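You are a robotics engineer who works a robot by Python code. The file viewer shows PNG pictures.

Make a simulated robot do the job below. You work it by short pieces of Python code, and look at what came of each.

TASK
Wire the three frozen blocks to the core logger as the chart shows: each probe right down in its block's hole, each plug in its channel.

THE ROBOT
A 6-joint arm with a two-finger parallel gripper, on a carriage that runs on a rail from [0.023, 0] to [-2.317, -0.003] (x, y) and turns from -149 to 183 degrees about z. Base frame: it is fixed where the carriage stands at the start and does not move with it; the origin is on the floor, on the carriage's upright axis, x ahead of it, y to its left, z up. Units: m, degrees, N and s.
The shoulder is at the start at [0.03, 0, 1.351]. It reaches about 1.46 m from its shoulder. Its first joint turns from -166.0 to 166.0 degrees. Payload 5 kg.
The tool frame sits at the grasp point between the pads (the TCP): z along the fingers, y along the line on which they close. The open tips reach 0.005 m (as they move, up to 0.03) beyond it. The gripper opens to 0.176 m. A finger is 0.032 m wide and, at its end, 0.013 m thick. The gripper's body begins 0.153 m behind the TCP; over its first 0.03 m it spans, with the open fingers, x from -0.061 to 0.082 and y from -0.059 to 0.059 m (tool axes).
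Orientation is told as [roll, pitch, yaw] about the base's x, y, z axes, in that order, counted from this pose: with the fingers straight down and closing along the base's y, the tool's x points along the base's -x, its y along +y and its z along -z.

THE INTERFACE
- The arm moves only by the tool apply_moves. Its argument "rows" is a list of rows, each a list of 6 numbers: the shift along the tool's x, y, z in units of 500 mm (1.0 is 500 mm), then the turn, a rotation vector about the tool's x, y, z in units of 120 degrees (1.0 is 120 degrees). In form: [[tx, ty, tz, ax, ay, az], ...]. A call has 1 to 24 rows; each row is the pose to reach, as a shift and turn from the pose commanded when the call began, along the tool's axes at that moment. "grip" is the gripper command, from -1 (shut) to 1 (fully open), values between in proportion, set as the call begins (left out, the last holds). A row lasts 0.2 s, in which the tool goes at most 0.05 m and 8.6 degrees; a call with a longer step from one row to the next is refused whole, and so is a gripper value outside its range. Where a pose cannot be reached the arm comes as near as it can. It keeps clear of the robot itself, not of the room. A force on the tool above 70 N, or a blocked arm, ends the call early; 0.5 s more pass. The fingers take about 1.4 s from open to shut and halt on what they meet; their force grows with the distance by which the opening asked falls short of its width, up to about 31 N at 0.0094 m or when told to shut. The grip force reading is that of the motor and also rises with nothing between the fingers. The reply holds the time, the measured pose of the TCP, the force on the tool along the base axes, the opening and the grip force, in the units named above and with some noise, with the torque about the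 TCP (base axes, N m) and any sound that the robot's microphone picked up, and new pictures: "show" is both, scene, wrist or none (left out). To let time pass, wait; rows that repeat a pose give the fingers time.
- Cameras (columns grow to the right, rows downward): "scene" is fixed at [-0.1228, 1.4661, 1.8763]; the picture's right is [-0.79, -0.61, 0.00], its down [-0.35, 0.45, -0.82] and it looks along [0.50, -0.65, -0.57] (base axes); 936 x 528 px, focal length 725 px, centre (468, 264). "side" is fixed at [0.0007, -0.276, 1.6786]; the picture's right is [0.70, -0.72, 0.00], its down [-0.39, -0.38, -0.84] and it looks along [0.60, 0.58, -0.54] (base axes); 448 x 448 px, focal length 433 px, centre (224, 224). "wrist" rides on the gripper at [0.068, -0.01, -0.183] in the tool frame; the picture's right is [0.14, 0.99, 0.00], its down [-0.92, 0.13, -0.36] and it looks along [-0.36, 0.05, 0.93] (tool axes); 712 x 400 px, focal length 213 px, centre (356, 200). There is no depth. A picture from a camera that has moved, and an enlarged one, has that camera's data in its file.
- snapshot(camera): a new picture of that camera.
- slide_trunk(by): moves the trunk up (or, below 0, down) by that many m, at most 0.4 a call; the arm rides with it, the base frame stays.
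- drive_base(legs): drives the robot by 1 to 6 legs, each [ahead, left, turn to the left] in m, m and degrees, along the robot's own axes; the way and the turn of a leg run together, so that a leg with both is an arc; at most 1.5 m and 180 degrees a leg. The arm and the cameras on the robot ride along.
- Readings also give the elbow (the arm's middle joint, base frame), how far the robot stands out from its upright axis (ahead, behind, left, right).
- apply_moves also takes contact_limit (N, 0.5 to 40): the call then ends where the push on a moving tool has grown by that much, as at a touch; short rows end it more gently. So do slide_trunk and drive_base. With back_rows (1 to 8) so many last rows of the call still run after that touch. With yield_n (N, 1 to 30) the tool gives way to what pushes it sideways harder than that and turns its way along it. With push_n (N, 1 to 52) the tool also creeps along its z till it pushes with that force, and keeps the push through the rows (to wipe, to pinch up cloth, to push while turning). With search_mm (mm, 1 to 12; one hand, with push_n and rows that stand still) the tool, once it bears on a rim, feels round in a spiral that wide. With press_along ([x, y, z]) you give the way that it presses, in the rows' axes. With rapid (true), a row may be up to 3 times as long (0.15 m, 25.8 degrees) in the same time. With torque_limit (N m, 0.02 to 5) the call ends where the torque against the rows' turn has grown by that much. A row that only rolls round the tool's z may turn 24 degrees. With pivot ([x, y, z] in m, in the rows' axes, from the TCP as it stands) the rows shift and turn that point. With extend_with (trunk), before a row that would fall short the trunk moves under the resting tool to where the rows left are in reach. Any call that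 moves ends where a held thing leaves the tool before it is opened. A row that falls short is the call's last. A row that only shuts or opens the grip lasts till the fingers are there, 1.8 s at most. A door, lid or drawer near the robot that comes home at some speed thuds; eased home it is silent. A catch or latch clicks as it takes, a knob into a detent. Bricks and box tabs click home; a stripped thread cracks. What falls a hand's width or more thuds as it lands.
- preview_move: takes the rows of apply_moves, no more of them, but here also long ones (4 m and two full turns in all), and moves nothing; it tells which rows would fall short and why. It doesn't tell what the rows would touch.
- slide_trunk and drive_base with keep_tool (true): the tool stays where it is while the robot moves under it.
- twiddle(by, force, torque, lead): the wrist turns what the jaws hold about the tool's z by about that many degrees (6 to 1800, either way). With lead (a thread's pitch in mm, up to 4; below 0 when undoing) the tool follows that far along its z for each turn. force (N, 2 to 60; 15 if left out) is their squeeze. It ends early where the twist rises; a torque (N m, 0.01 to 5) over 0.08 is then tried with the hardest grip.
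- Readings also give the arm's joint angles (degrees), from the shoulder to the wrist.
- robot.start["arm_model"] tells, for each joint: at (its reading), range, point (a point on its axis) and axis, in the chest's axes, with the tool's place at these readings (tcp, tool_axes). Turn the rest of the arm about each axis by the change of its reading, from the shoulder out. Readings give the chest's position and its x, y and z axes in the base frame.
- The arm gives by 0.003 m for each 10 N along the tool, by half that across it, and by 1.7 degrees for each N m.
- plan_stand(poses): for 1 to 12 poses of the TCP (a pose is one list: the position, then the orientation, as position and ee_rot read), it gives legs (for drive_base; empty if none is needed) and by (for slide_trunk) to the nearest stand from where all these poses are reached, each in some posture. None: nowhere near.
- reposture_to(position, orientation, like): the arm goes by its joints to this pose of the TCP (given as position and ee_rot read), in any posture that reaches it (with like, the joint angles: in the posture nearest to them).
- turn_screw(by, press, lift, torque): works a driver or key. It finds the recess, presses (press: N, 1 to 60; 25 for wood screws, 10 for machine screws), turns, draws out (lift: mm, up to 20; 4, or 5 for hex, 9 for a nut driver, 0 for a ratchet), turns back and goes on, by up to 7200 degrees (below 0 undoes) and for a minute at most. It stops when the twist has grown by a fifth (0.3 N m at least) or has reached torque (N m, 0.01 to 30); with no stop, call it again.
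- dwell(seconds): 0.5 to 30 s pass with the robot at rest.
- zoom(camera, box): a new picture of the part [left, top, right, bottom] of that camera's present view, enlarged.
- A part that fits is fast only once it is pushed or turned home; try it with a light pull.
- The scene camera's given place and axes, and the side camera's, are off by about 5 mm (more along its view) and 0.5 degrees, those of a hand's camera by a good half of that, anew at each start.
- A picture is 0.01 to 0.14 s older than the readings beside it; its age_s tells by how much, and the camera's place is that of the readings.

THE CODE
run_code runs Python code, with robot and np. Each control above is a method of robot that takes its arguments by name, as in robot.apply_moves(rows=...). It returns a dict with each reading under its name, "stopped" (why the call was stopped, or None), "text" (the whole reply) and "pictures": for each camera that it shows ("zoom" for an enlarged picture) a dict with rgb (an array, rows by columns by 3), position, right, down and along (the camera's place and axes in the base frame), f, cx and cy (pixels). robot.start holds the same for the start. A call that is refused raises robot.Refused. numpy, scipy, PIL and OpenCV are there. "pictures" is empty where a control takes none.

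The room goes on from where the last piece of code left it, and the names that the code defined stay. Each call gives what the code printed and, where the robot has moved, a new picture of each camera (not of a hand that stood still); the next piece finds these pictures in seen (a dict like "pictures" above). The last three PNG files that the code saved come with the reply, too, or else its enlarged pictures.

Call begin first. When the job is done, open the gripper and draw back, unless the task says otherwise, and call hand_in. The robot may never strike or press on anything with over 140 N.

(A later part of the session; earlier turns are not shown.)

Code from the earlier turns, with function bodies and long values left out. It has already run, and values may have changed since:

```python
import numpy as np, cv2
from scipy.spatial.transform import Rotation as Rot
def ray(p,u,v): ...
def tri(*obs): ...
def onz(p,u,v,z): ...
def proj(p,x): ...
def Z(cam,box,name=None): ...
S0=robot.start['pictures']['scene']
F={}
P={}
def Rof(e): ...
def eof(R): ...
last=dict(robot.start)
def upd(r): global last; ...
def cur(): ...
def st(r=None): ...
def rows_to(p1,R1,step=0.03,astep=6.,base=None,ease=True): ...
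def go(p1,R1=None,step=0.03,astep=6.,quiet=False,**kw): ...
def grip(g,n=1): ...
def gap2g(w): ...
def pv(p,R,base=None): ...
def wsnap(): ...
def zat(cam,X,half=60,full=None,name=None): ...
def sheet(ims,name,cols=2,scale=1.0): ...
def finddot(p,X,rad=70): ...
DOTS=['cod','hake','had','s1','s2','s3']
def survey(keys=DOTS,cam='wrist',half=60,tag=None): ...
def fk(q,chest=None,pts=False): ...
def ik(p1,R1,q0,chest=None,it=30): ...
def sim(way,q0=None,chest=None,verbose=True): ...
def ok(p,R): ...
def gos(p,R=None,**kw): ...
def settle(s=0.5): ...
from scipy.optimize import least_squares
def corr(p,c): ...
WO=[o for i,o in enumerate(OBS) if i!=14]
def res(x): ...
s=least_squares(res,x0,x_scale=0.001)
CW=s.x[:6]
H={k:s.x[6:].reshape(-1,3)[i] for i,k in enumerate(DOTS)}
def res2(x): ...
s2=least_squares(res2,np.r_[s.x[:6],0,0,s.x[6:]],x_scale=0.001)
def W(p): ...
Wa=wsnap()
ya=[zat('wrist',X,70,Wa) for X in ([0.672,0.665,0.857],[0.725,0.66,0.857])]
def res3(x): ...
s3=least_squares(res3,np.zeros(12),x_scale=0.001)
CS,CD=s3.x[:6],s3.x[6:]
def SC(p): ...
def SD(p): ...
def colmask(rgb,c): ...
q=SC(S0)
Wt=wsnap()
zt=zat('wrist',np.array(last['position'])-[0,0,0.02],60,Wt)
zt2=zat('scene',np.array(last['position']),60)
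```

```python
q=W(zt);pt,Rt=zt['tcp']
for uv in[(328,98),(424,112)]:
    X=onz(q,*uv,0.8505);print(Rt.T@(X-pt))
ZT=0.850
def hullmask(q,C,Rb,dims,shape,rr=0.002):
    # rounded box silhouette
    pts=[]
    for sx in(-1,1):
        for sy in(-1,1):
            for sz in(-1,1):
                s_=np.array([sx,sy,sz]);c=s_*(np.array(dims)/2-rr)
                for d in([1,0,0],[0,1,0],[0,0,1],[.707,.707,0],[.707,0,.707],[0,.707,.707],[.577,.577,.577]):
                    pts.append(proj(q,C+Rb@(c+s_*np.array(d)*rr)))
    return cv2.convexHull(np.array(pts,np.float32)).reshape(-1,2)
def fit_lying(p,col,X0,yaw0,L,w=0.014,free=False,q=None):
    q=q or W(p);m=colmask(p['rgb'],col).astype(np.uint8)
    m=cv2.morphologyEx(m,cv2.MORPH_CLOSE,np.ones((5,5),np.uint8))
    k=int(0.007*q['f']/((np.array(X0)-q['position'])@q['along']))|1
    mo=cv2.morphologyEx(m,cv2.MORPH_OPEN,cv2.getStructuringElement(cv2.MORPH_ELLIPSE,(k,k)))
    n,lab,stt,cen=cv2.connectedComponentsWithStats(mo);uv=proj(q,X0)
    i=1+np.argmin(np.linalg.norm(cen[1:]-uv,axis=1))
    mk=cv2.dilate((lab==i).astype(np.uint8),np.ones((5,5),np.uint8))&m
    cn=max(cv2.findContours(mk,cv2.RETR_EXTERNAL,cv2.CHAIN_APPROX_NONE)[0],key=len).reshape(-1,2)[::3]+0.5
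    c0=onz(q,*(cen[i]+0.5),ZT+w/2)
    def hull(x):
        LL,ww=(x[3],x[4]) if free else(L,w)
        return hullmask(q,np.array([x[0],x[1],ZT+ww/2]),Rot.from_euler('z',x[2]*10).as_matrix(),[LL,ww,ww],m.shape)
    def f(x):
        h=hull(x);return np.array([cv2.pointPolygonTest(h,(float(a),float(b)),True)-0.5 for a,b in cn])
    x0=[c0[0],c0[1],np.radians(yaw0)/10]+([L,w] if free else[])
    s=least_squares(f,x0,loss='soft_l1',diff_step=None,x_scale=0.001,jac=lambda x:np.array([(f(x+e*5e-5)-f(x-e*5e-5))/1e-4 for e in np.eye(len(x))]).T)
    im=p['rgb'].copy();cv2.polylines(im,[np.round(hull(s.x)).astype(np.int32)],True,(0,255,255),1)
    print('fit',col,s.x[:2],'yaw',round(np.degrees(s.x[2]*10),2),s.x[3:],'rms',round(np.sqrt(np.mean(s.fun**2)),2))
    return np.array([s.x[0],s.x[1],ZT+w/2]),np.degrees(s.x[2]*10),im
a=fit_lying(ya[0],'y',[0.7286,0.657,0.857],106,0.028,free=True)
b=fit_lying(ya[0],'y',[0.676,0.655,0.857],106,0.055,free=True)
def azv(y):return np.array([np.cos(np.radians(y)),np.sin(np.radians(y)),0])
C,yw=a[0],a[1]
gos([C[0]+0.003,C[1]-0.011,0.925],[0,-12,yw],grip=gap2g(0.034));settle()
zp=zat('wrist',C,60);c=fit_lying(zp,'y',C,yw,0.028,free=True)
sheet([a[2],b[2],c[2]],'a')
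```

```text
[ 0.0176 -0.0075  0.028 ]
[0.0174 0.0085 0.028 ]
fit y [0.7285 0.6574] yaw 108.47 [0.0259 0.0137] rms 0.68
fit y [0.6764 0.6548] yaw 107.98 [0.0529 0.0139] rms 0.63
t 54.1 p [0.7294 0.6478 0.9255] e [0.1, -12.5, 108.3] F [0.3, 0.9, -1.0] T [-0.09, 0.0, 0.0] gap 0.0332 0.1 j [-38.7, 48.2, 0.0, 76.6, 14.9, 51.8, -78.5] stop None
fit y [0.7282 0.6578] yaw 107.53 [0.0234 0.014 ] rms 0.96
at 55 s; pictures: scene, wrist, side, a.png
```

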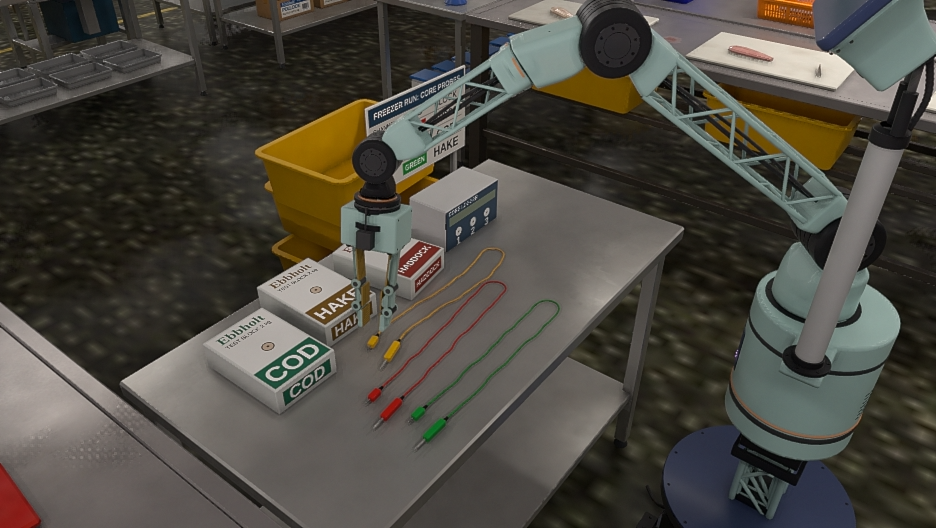

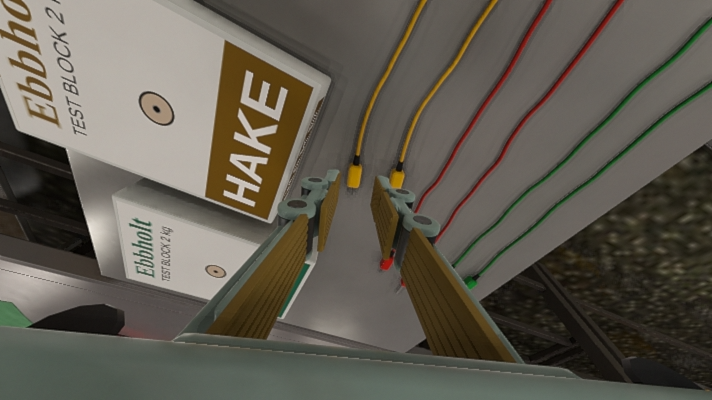

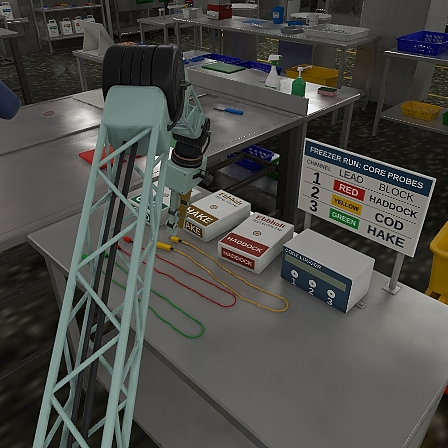

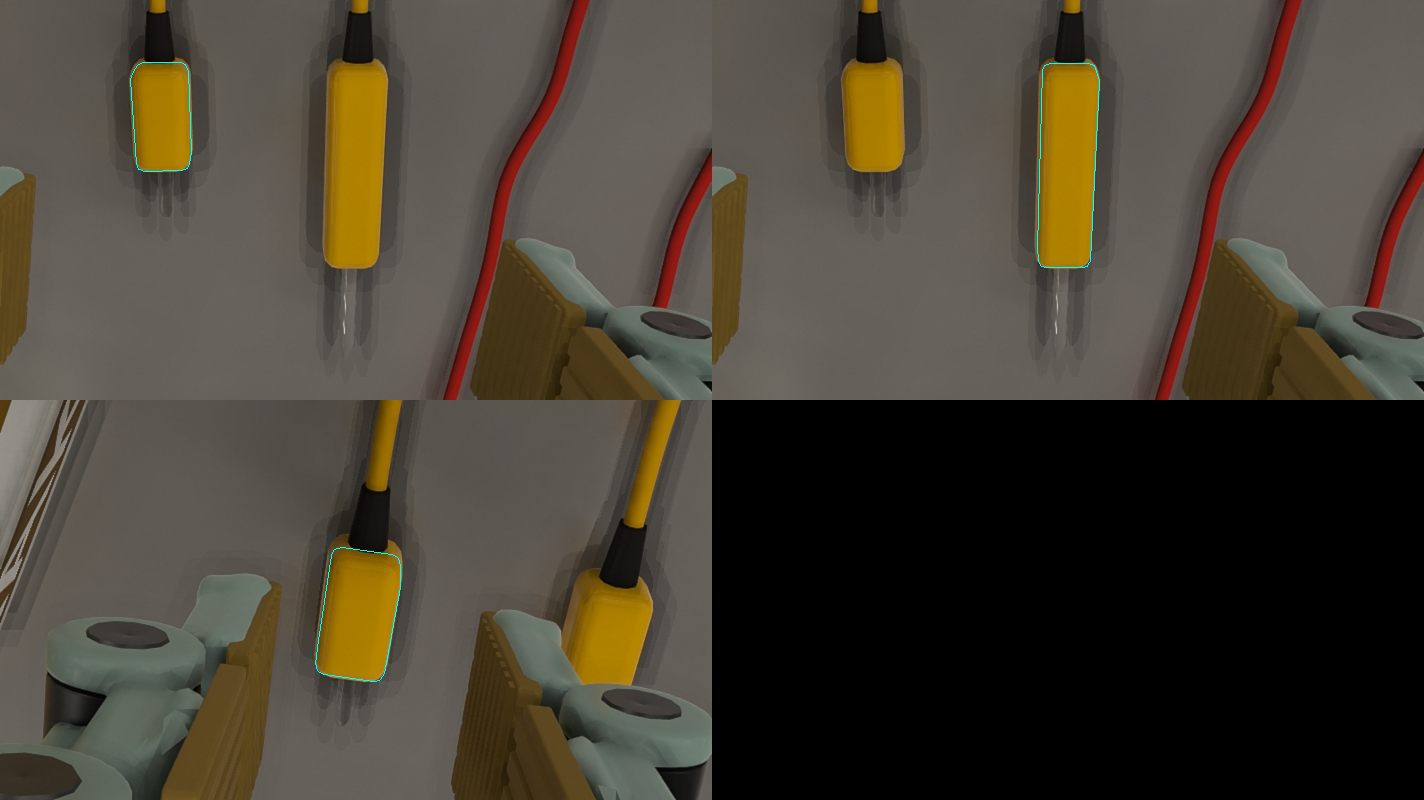

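```python
def perr(p,R):
    pc,Rc=cur();return (np.array(p)-pc)*1000,Rot.from_matrix(R@Rc.T).as_rotvec(degrees=True)
def servo(p,R,tol=0.45,atol=0.35,n=4,verbose=True):
    if not isinstance(R,np.ndarray) or R.shape!=(3,3):R=Rof(R)
    for i in range(n):
        dp,da=perr(p,R)
        if np.linalg.norm(dp)<tol and np.linalg.norm(da)<atol:break
        rows=rows_to(p,R,0.004,1.5);rows=rows+[rows[-1]]*2
        r=upd(robot.apply_moves(rows=rows))
        assert not r['stopped'],r['text']
    if verbose:print('servo',i,*perr(p,R))
yw=107.8;front=np.array([0.7244,0.6698,0.857])
pg=front-0.0245*azv(yw);pg[2]=0.8825;Rg=Rof([0,-12,yw])
grip(gap2g(0.028))
gos(pg+[0,0,0.018],Rg,step=0.008);servo(pg+[0,0,0.018],Rg)
go(pg,Rg,step=0.003,contact_limit=4);settle();print(perr(pg,Rg))
z1=zat('wrist',front,60);z2=zat('scene',front,50);sheet([z1,z2],'a',cols=1)
```

```text
t 56.4 p [0.7323 0.6471 0.8988] e [0.2, -12.1, 108.2] F [0.9, -0.6, 0.6] T [-0.02, -0.02, 0.01] gap 0.0278 0.0 j [-38.7, 49.7, 0.0, 76.8, 14.9, 50.3, -78.7] stop None
servo 3 [ 0.4895  1.6728 -0.6   ] [ 0.2253  0.2785 -0.1589]
t 60.9 p [0.7318 0.6464 0.8815] e [-0.1, -11.7, 108.0] F [-0.9, -0.6, 1.3] T [-0.07, 0.03, -0.01] gap 0.0278 0.1 j [-38.9, 50.4, 0.0, 77.6, 14.6, 48.6, -78.4] stop None
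(array([ 0.2895, -0.0272,  1.    ]), array([ 0.2554,  0.1853, -0.1795]))
at 61 s; pictures: scene, wrist, side, a.png
```

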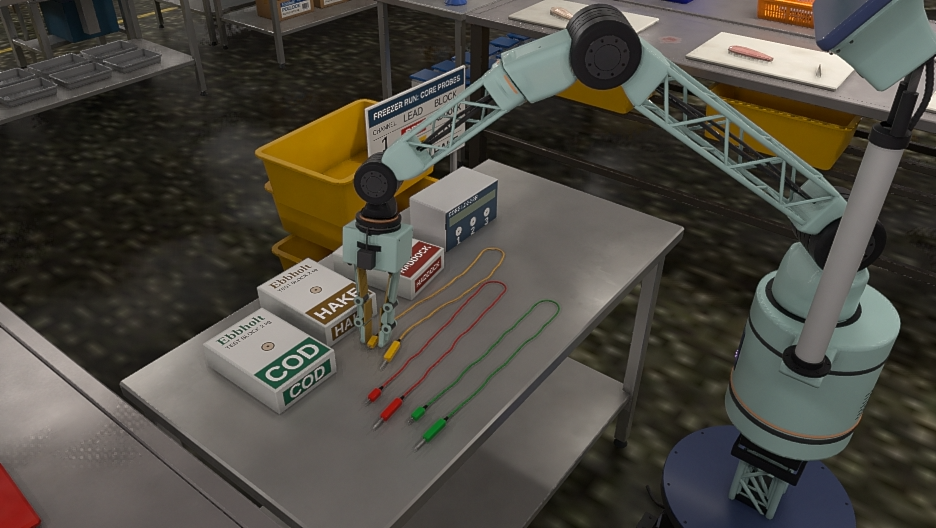

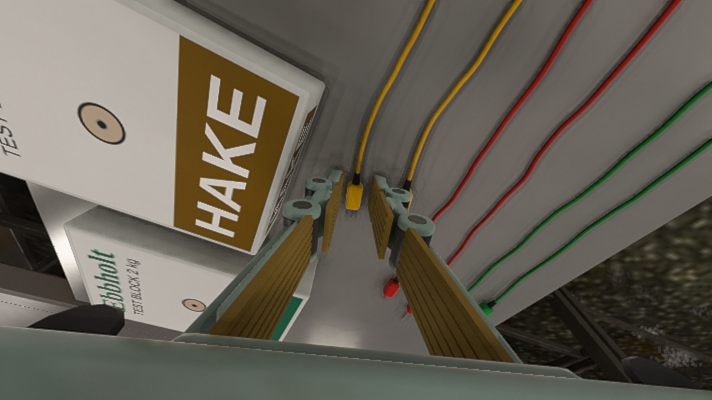

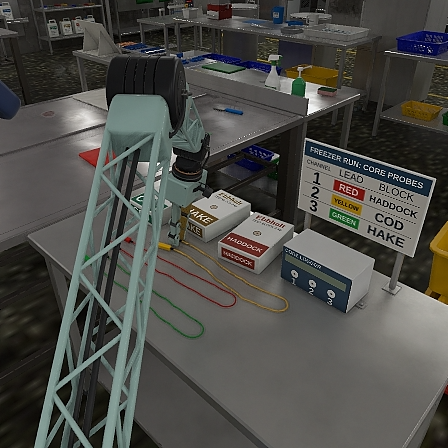

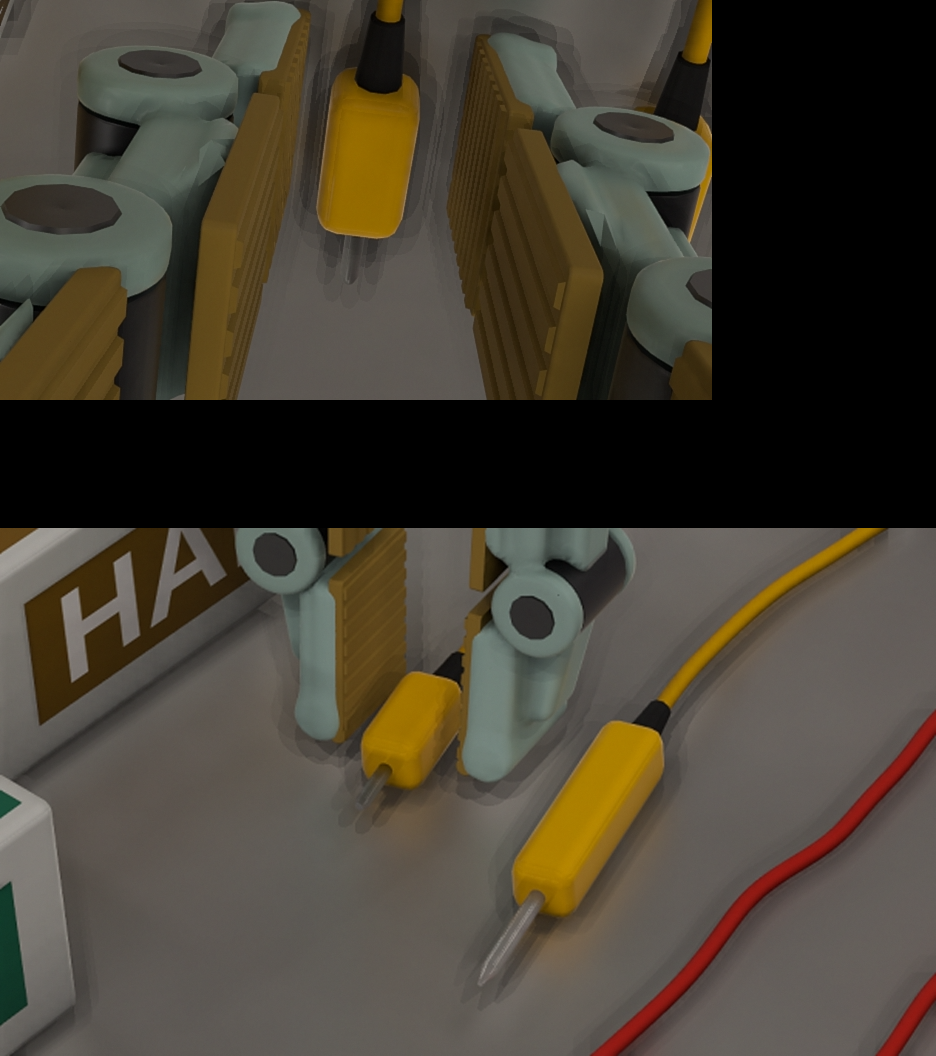

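```python
grip(-1);settle();st();print(last['mean force'])
pG,RG_=cur()
z1=zat('wrist',front,60)
gos(pG+[0,0,0.03],Rg,step=0.008);settle();st()
pc,Rc=cur()
fr_t=RG_.T@(front-pG);ax_t=RG_.T@azv(yw);print(fr_t,ax_t)
z2=zat('wrist',pc+Rc@fr_t,60);z3=zat('scene',pc+Rc@fr_t,45)
def mark(p,q,Xs,col=(0,255,255)):
    im=(p['rgb'] if isinstance(p,dict) else p).copy()
    for X in Xs:
        u,v=proj(q,X);cv2.drawMarker(im,(int(round(u-.5)),int(round(v-.5))),col,0,7)
    return im
Xs=[pc+Rc@(fr_t+ax_t*d) for d in(0.013,0,-0.028,-0.04)]
sheet([z1,mark(z2,W(z2),Xs),mark(z3,SC(z3),Xs)],'a',cols=2)
```

```text
t 62.5 p [0.7318 0.6465 0.8815] e [0.0, -11.9, 107.6] F [-0.4, 0.0, 0.0] T [-0.03, 0.01, 0.02] gap 0.0152 31.2 j [-38.8, 50.4, 0.0, 77.7, 14.9, 48.6, -78.4] stop None
[0.16, -0.21, 0.18]
t 63.9 p [0.7316 0.6462 0.9117] e [0.1, -11.9, 107.6] F [0.5, 0.1, 0.5] T [0.0, 0.02, 0.01] gap 0.0152 30.5 j [-38.8, 49.0, 0.0, 76.8, 14.4, 50.9, -77.6] stop None
t 64.4 p [0.7317 0.6463 0.9115] e [0.1, -11.9, 107.6] F [-0.1, 1.2, 0.2] T [0.01, -0.02, 0.02] gap 0.0152 31.3 j [-38.8, 48.9, 0.0, 76.8, 14.4, 50.8, -77.6] stop None
[-0.0189  0.      0.029 ] [-0.9785  0.0035  0.2062]
at 64 s; pictures: scene, wrist, side, a.png
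```

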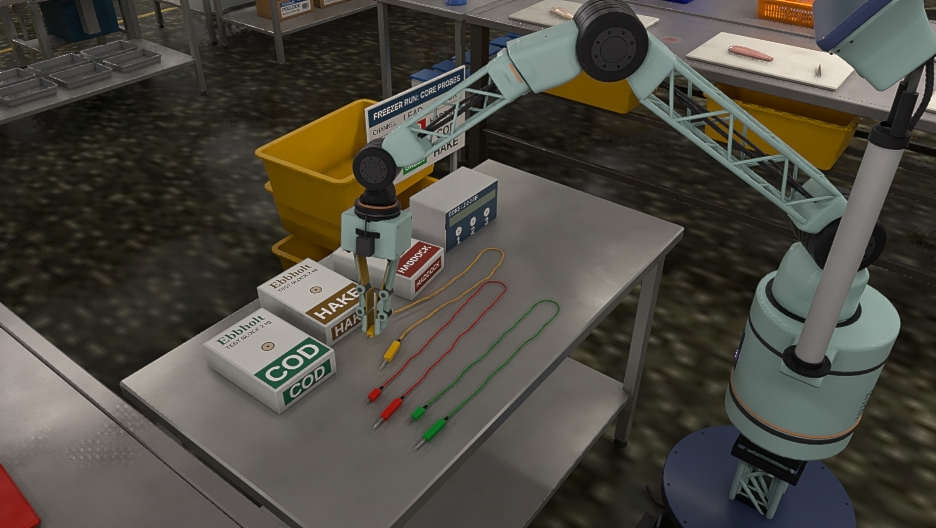

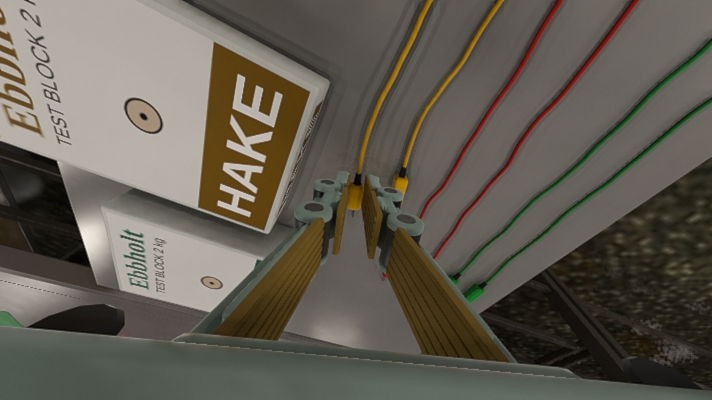

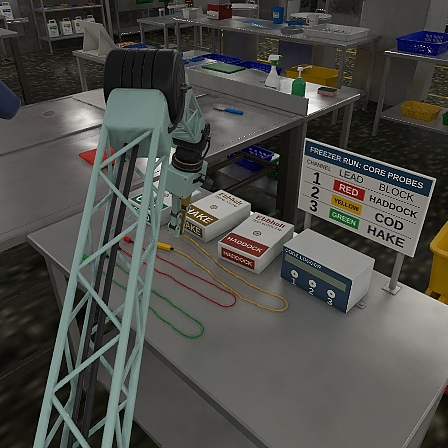

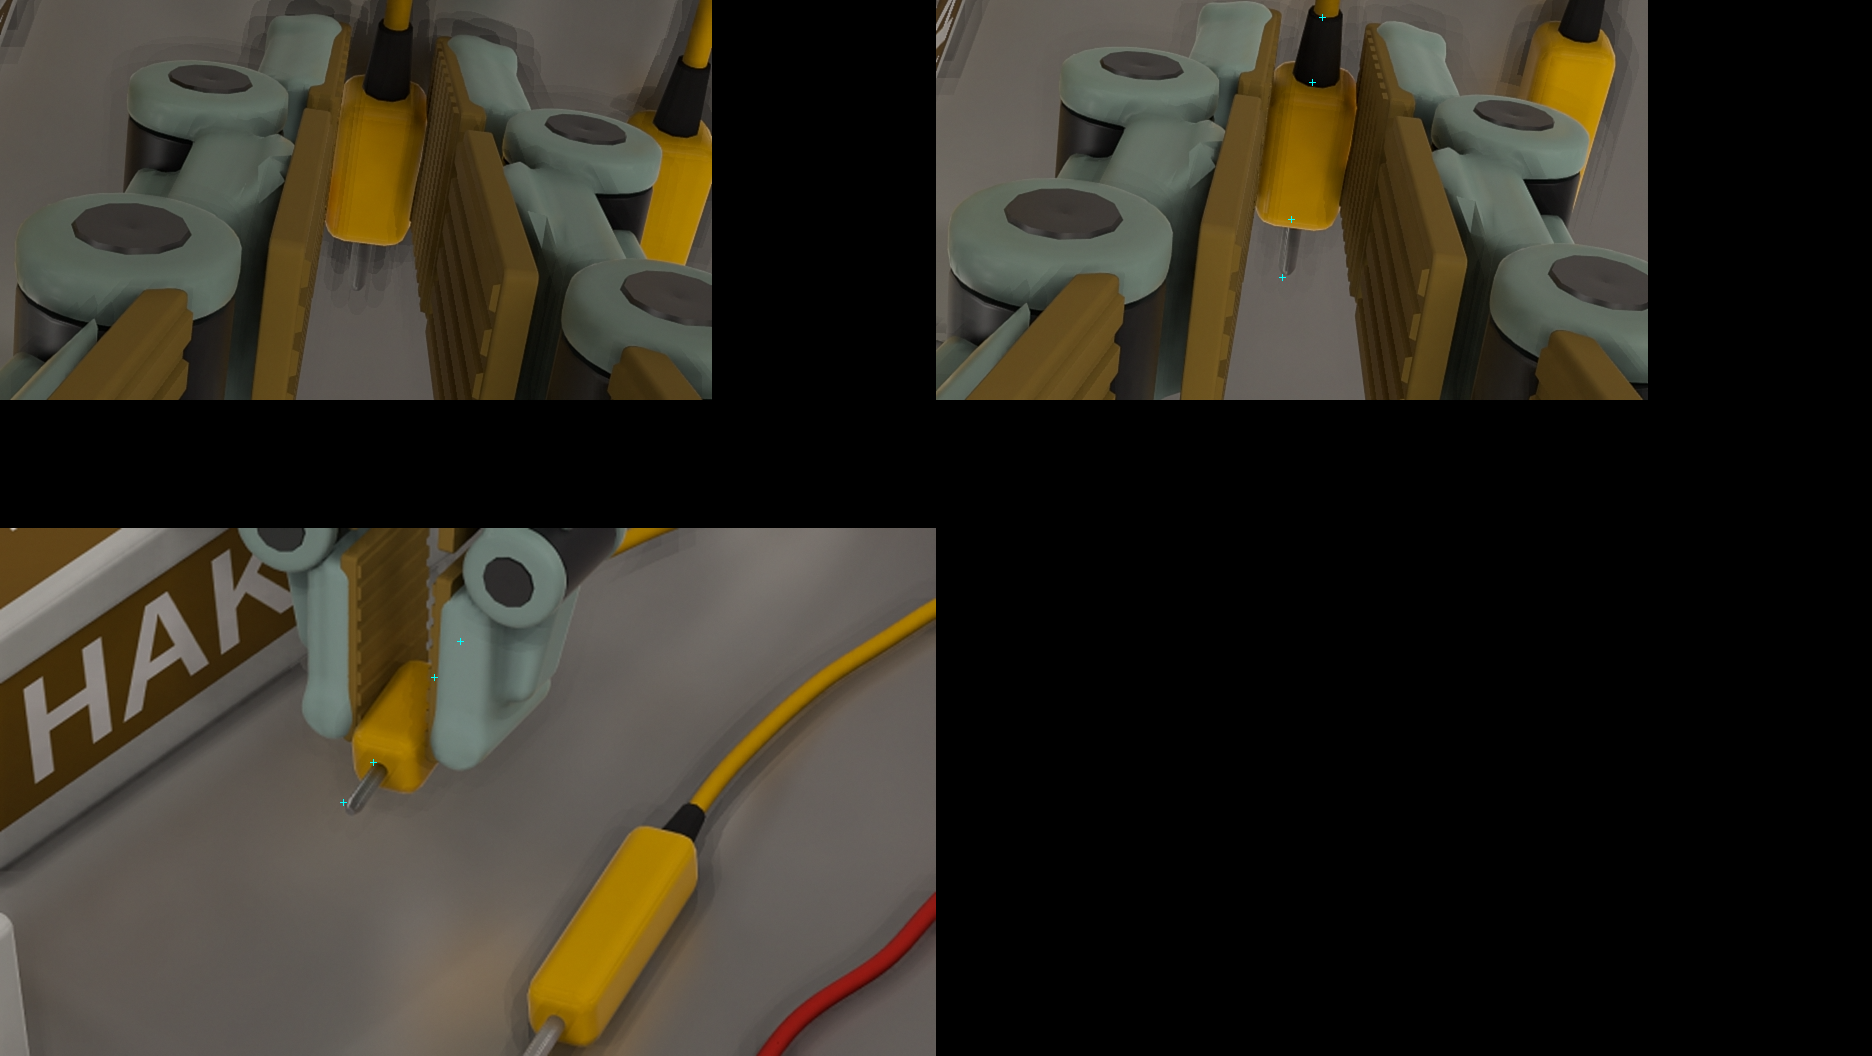

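```python
X,e=tri((W(z2),351,274),(SC(z3),351,282));print(Rc.T@(X-pc),e,'pred',fr_t+0.013*ax_t)
def sheet2(ims,name='a',cols=2,w=712,h=400):
    o=[]
    for i in ims:
        if i is None:continue
        i=i['rgb'] if isinstance(i,dict) else i
        if i.shape[0]!=h:i=cv2.resize(i,(int(i.shape[1]*h/i.shape[0]),h),interpolation=cv2.INTER_AREA)
        o.append(i)
    sheet(o,name,cols)
sim([([0.735,0.61,0.99],[0,-12,100]),([0.735,0.42,1.0],[0,-12,50]),([0.74,0.20,0.97],[0,-12,0]),([0.77,0.186,0.914],[0,-12,0])])
gos([0.735,0.61,0.99],[0,-12,100],step=0.015,astep=3)
gos([0.735,0.42,1.0],[0,-12,50],step=0.015,astep=3.5)
```

```text
[-0.0314  0.0011  0.0331] [0.0003, 0.0003] pred [-0.0316  0.0001  0.0317]
[0.735 0.61  0.99 ] [  0. -12. 100.] q [-37.  43.  79.  13.  53. -70.] minwrist 51 margin 62 err 0.0
[0.735 0.42  1.   ] [  0. -12.  50.] q [-29.  32. 101.   7.  36. -26.] minwrist 36 margin 46 err 0.0002
[0.74 0.2  0.97] [  0. -12.   0.] q [-17.  28. 114.  -8.  27.  24.] minwrist 27 margin 33 err 0.0002
[0.77  0.186 0.914] [  0. -12.   0.] q [-16.  33. 112.  -8.  23.  23.] minwrist 23 margin 34 err 0.0
t 66.0 p [0.7347 0.6104 0.9904] e [0.4, -11.9, 100.1] F [0.2, 0.8, 0.0] T [0.04, -0.01, 0.01] gap 0.0152 30.3 j [-37.0, 43.2, 0.0, 78.4, 13.6, 54.1, -70.8] stop None
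t 69.5 p [0.736  0.4194 0.9988] e [0.2, -12.2, 50.2] F [0.5, -0.1, 0.5] T [-0.01, 0.06, -0.01] gap 0.0152 30.7 j [-28.9, 31.7, 0.0, 101.1, 7.8, 36.1, -27.2] stop None
at 69 s; pictures: scene, wrist, side
```

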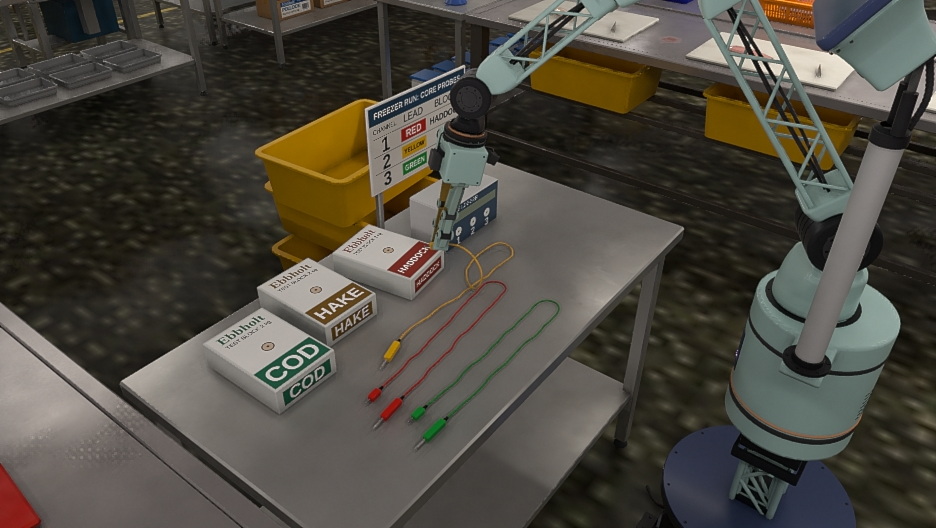

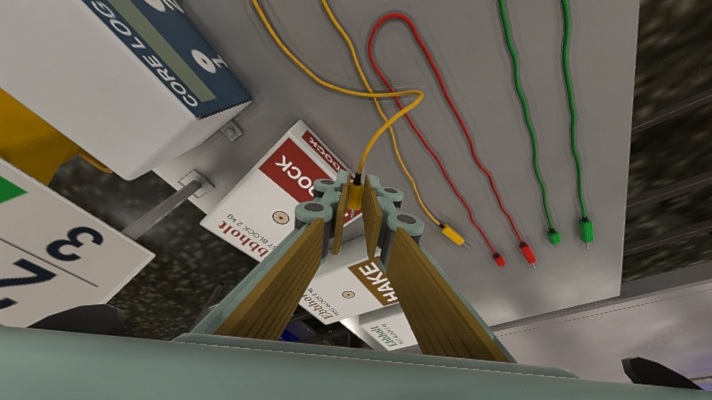

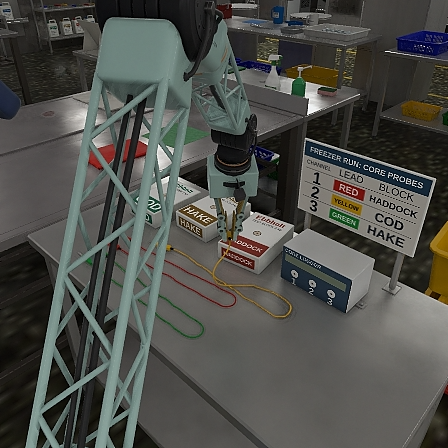

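```python
gos([0.74,0.19,0.985],[0,-12,0],step=0.015,astep=3.5)
z1=Z('scene',[400,180,580,320]);z2=Z('side',[170,220,370,380]);sheet2([z1,z2])
```

```text
t 73.1 p [0.7395 0.1914 0.9867] e [-0.4, -12.0, -0.3] F [-0.9, -0.1, 0.1] T [0.0, 0.01, -0.01] gap 0.0152 30.1 j [-16.7, 26.6, 0.0, 113.5, -7.9, 28.6, 23.6] stop None
at 73 s; pictures: scene, wrist, side, a.png
```

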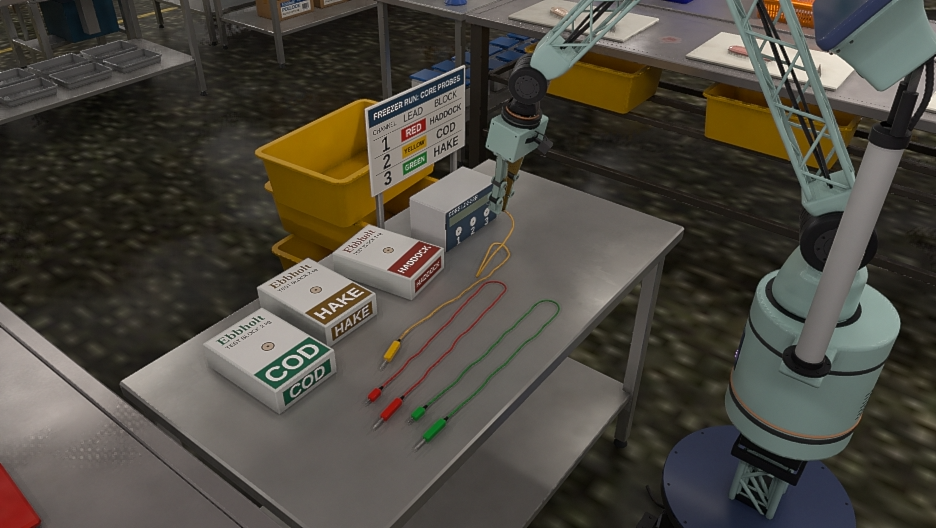

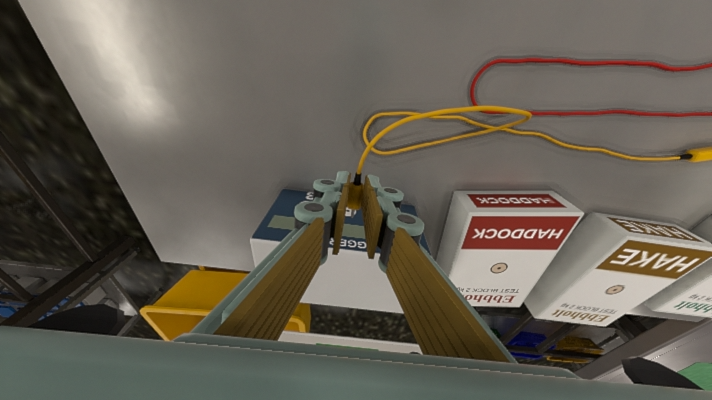

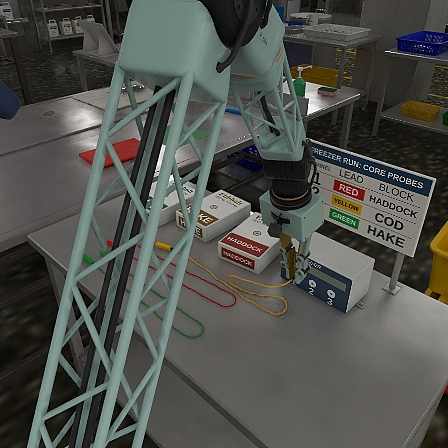

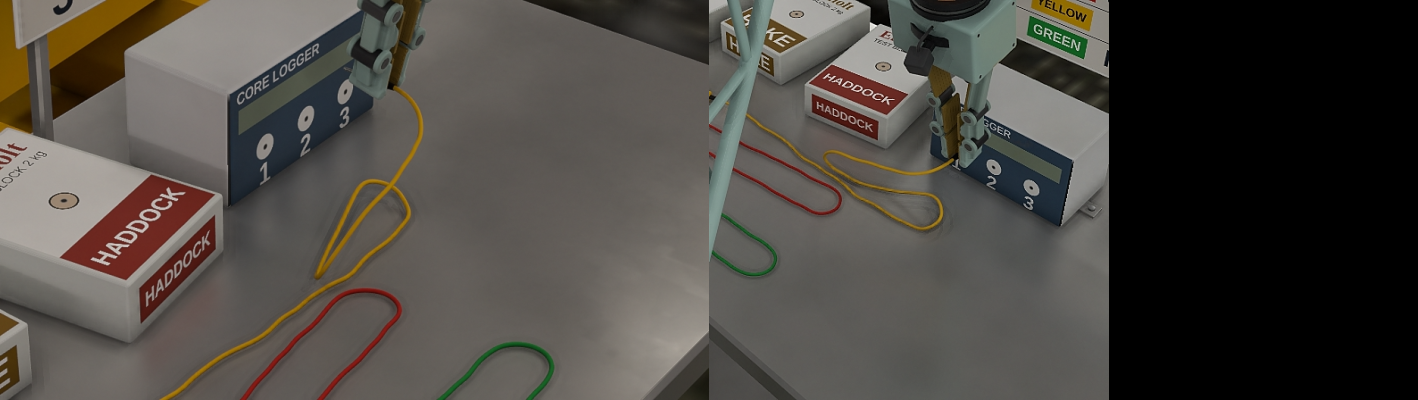

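```python
tip_t=np.array([-0.0315,0.0007,0.0325])
Ri=Rof([0,-11.9,0.2])
def tcp_for(tip,R):return np.array(tip)-R@tip_t
def tipnow():
    p,R=cur();return p+R@tip_t
T=H['s2']
gos(tcp_for(T+[-0.03,0,0],Ri),Ri,step=0.012);print((tipnow()-T)*1000)
gos(tcp_for(T+[-0.012,0,0],Ri),Ri,step=0.004);settle();print((tipnow()-T)*1000)
def nudge(d,rot=None,n=3,hold=2,**kw):
    p,R=cur();dp=R.T@np.array(d);rv=np.zeros(3) if rot is None else R.T@np.array(rot)
    rows=[list(np.r_[dp*(i/n)/0.5,rv*(i/n)/120]) for i in range(1,n+1)];rows+=[rows[-1]]*hold
    return upd(robot.apply_moves(rows=rows,**kw))
for i in range(4):
    e=T+[-0.008,0,0]-tipnow();da=perr(T,Ri)[1]
    nudge(e*0.7);print(e*700,'->',(tipnow()-T)*1000,da)
settle();print((tipnow()-T)*1000)
z1=zat('wrist',T,60);z2=zat('scene',T,50);z3=zat('side',T,38)
Xs=[T,tipnow()]
sheet2([mark(z1,W(z1),Xs),mark(z2,SC(z2),Xs),mark(z3,SD(z3),Xs)])
```

```text
t 75.1 p [0.7538 0.1855 0.9123] e [0.3, -12.1, 0.2] F [-0.2, -0.3, 0.1] T [-0.03, -0.01, 0.02] gap 0.0152 30.3 j [-15.7, 32.2, 0.0, 114.7, -8.1, 21.6, 22.7] stop None
[-29.7819   0.4305  -1.8824]
t 76.5 p [0.7715 0.1844 0.9152] e [0.3, -12.0, 0.2] F [-0.2, 0.5, -1.2] T [0.01, 0.04, -0.04] gap 0.0152 30.2 j [-15.2, 33.1, 0.0, 112.3, -7.3, 23.1, 21.4] stop None
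[-12.4819  -0.7695   1.0176]
[ 3.1373  0.5386 -0.7123] -> [-10.9819   0.1305   0.9176] [-0.2941  0.199  -0.0624]
[ 2.0873 -0.0914 -0.6423] -> [-7.3819  0.3305  0.2176] [-0.2941  0.199  -0.0624]
[-0.4327 -0.2314 -0.1523] -> [-7.2819  0.3305  0.3176] [-0.2941  0.199  -0.0624]
[-0.5027 -0.2314 -0.2223] -> [-8.8998 -0.7624 -0.6148] [-0.2941  0.199  -0.0624]
[-8.8002 -0.7057 -0.6137]
at 82 s; pictures: scene, wrist, side, a.png
```

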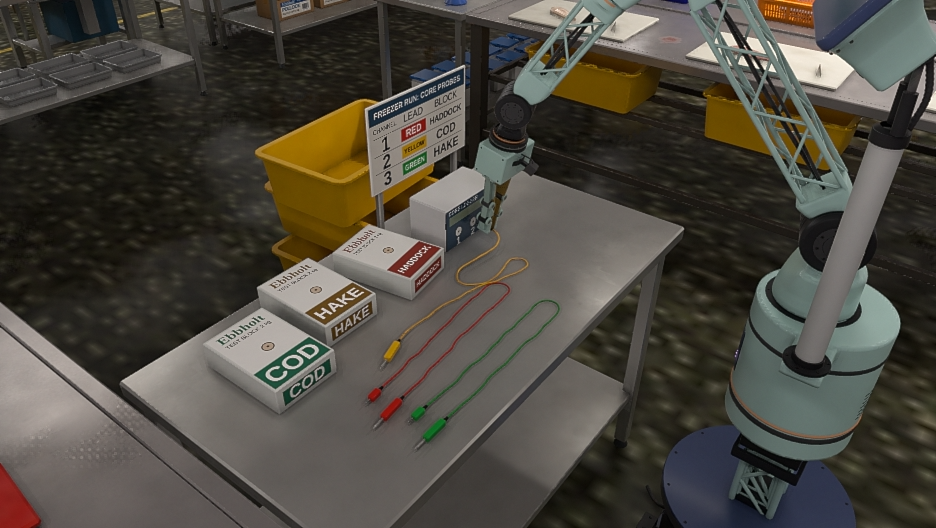

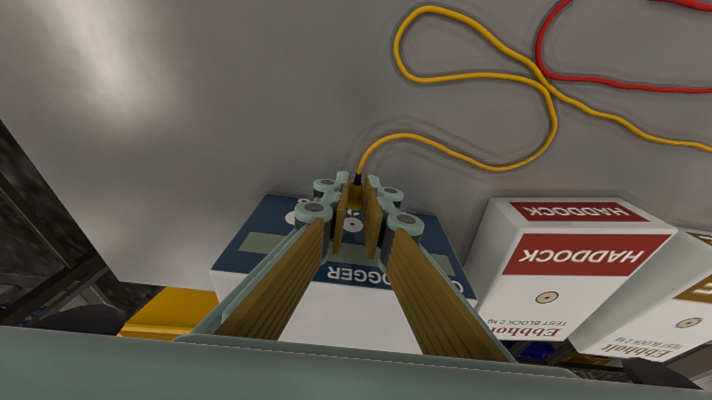

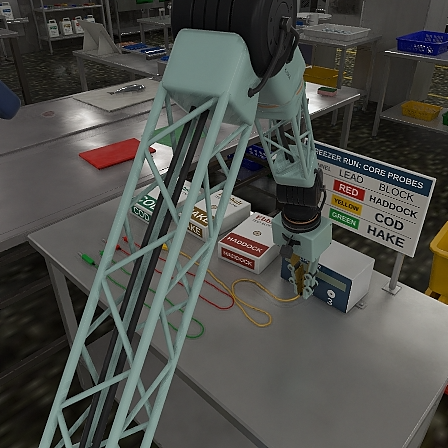

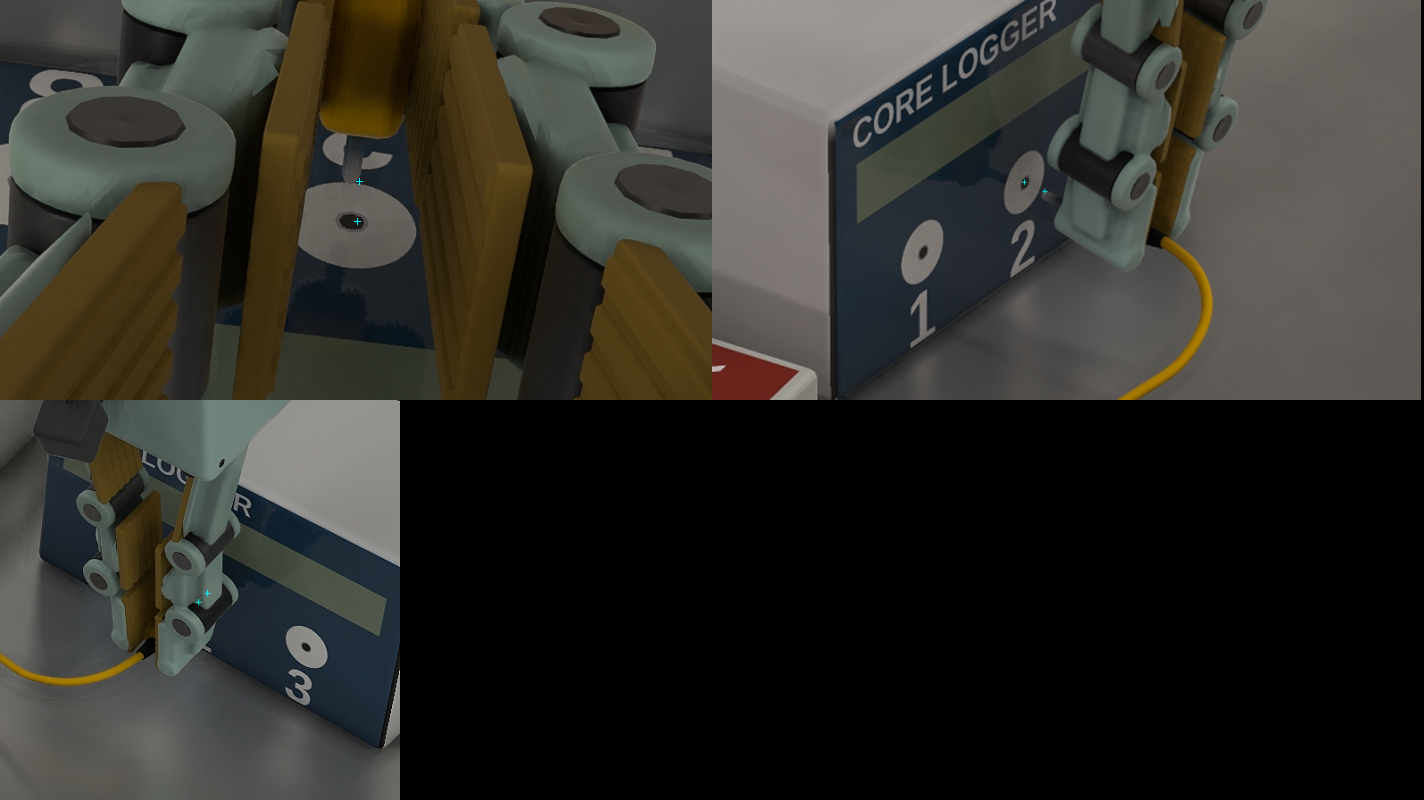

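```python
tip_t=np.array([-0.0314,0.0007,0.033])
e=T+[-0.004,0,0]-tipnow();nudge(e);print((tipnow()-T)*1000)
z1=zat('wrist',T,60);z2=zat('scene',T,45)
Xs=[T,tipnow()]
def crop(im,q,X,s=90,k=2):
    u,v=np.round(proj(q,X)).astype(int);im=np.pad(im,((s,s),(s,s),(0,0)))[v:v+2*s,u:u+2*s]
    return cv2.resize(im,None,fx=k,fy=k,interpolation=cv2.INTER_CUBIC)
sheet([crop(mark(z1,W(z1),Xs),W(z1),T),crop(mark(z2,SC(z2),Xs),SC(z2),T)],'a')
```

```text
[-4.7976  0.7943  0.2764]
at 83 s; pictures: scene, wrist, side, a.png
```

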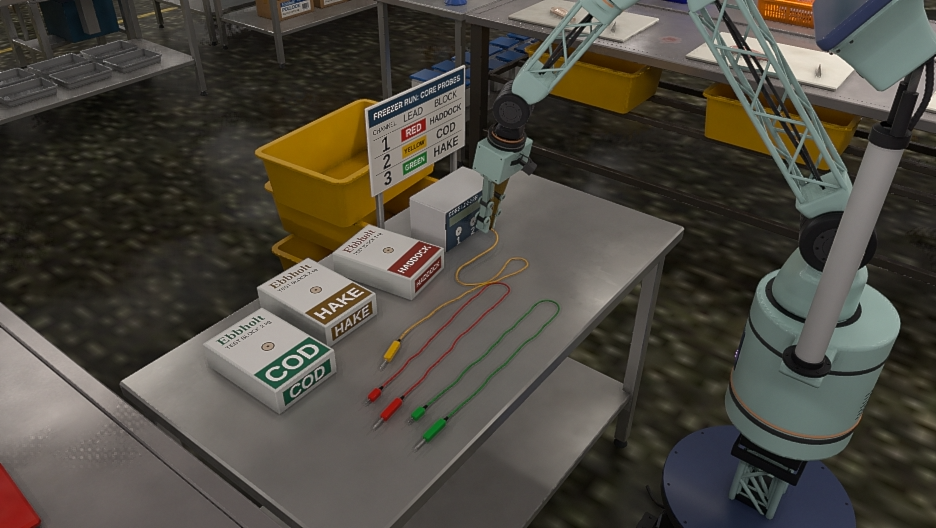

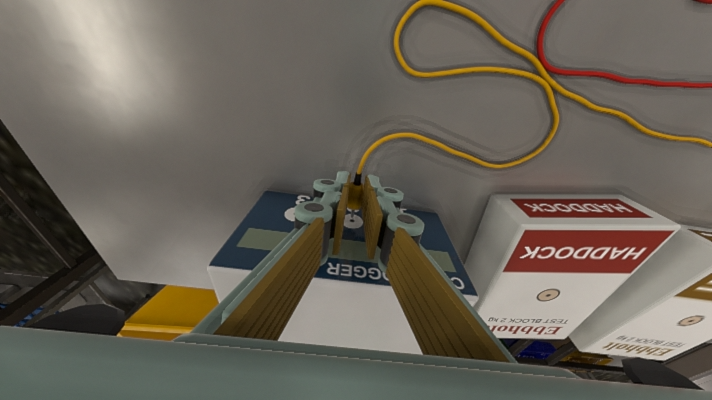

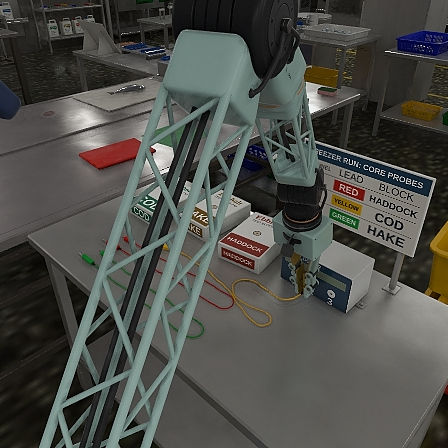

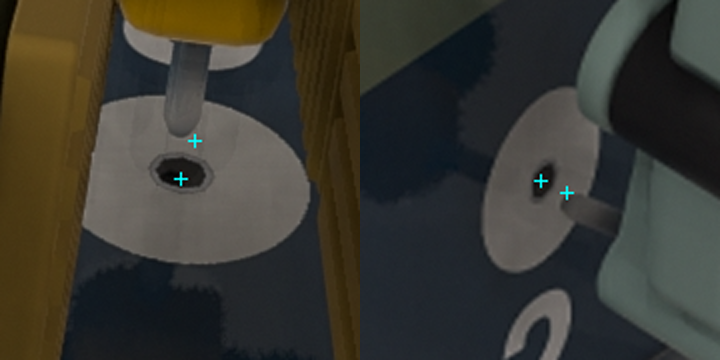

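```python
def uncrop(q,X,x,y,s=90,k=2):
    u,v=np.round(proj(q,X)).astype(int);return u-s+x/k,v-s+y/k
q1,q2=W(z1),SC(z2)
Xt,e1=tri((q1,*uncrop(q1,T,179,134)),(q2,*uncrop(q2,T,563-360,203)))
Xh,e2=tri((q1,*uncrop(q1,T,181,173)),(q2,*uncrop(q2,T,543-360,181)))
print((Xt-Xh)*1000,e1,e2,(Xh-T)*1000)
p,R=cur();tip_t=R.T@(T+Xt-Xh-p);print(tip_t)
e=T+[-0.003,0,0]-tipnow();nudge(e);print((tipnow()-T)*1000)
def look(T,cams=('wrist','scene'),name='a',s=90,k=2):
    global LK
    LK={};ims=[]
    for c in cams:
        z=zat(c,T,dict(wrist=60,scene=45,side=38)[c]);q=dict(wrist=W,scene=SC,side=SD)[c](z);LK[c]=q
        ims.append(crop(mark(z,q,[T,tipnow()]),q,T,s,k))
    sheet(ims,name,cols=3)
look(T)
```

```text
[-2.6306 -0.6348 -2.4669] [0.0001, 0.0001] [0.0001, 0.0001] [-0.4324 -0.0167 -0.1138]
[-0.033  -0.0007  0.0361]
[-1.3306 -1.9348 -1.4669]
at 84 s; pictures: scene, wrist, side, a.png
```

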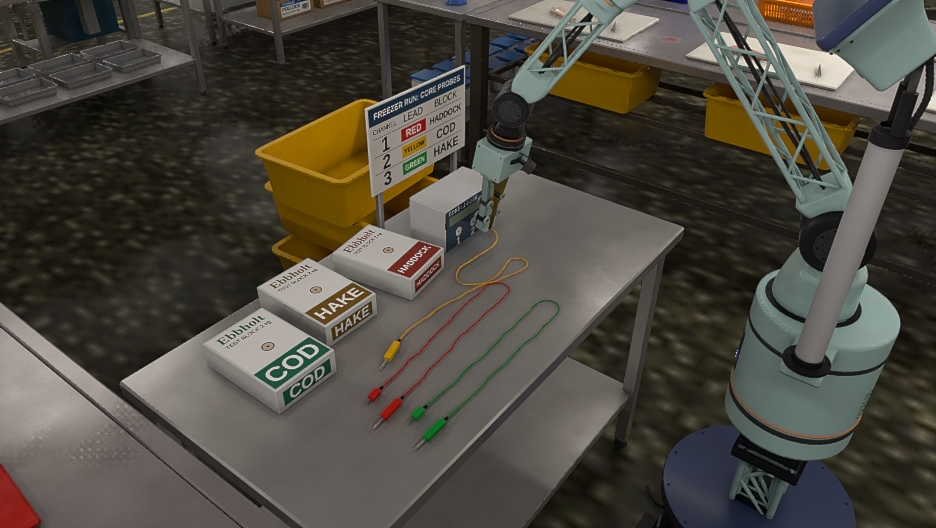

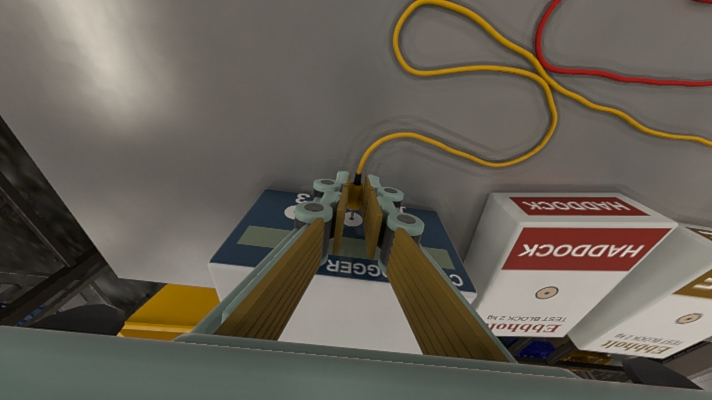

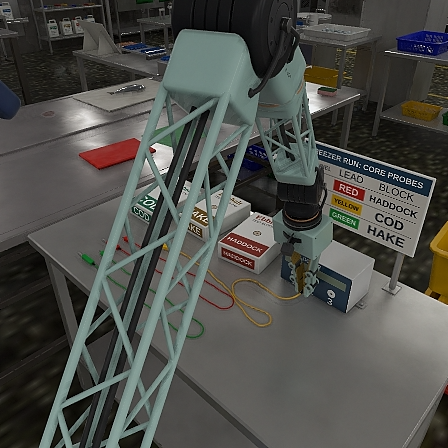

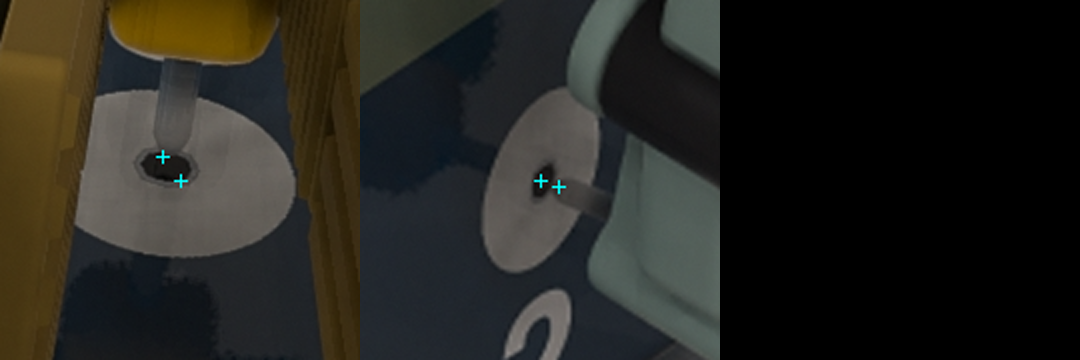

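```python
def rel(T,tw,hw,ts,hs,c2='scene',s=90,k=2):
    q1,q2=LK['wrist'],LK[c2];o=2*s*k*list(LK).index(c2)
    Xt,e1=tri((q1,*uncrop(q1,T,*tw,s,k)),(q2,*uncrop(q2,T,ts[0]-o,ts[1],s,k)))
    Xh,e2=tri((q1,*uncrop(q1,T,*hw,s,k)),(q2,*uncrop(q2,T,hs[0]-o,hs[1],s,k)))
    print('tip-hole',(Xt-Xh)*1000,e1,e2);return Xt-Xh
d=rel(T,(173,152),(167,166),(556,194),(543,181))
nudge([0,-d[1],-d[2]])
p_a=cur()[0]
r=nudge([0.008,0,0],n=8,hold=1,contact_limit=5);settle();st();print(r['stopped'],(cur()[0]-p_a)*1000,last['mean force'])
look(T)
```

```text
tip-hole [-1.8495  0.3049 -0.6173] [0.0, 0.0] [0.0005, 0.0005]
t 87.7 p [0.7864 0.185  0.917 ] e [0.0, -11.5, 0.2] F [-3.3, 1.4, 0.1] T [0.01, 0.1, 0.01] gap 0.0152 30.9 j [-15.0, 34.0, 0.0, 109.9, -6.9, 25.2, 20.7] stop None
None [ 7.4 -1.1 -0.3] [-3.24, 0.88, 0.12]
at 88 s; pictures: scene, wrist, side, a.png
```

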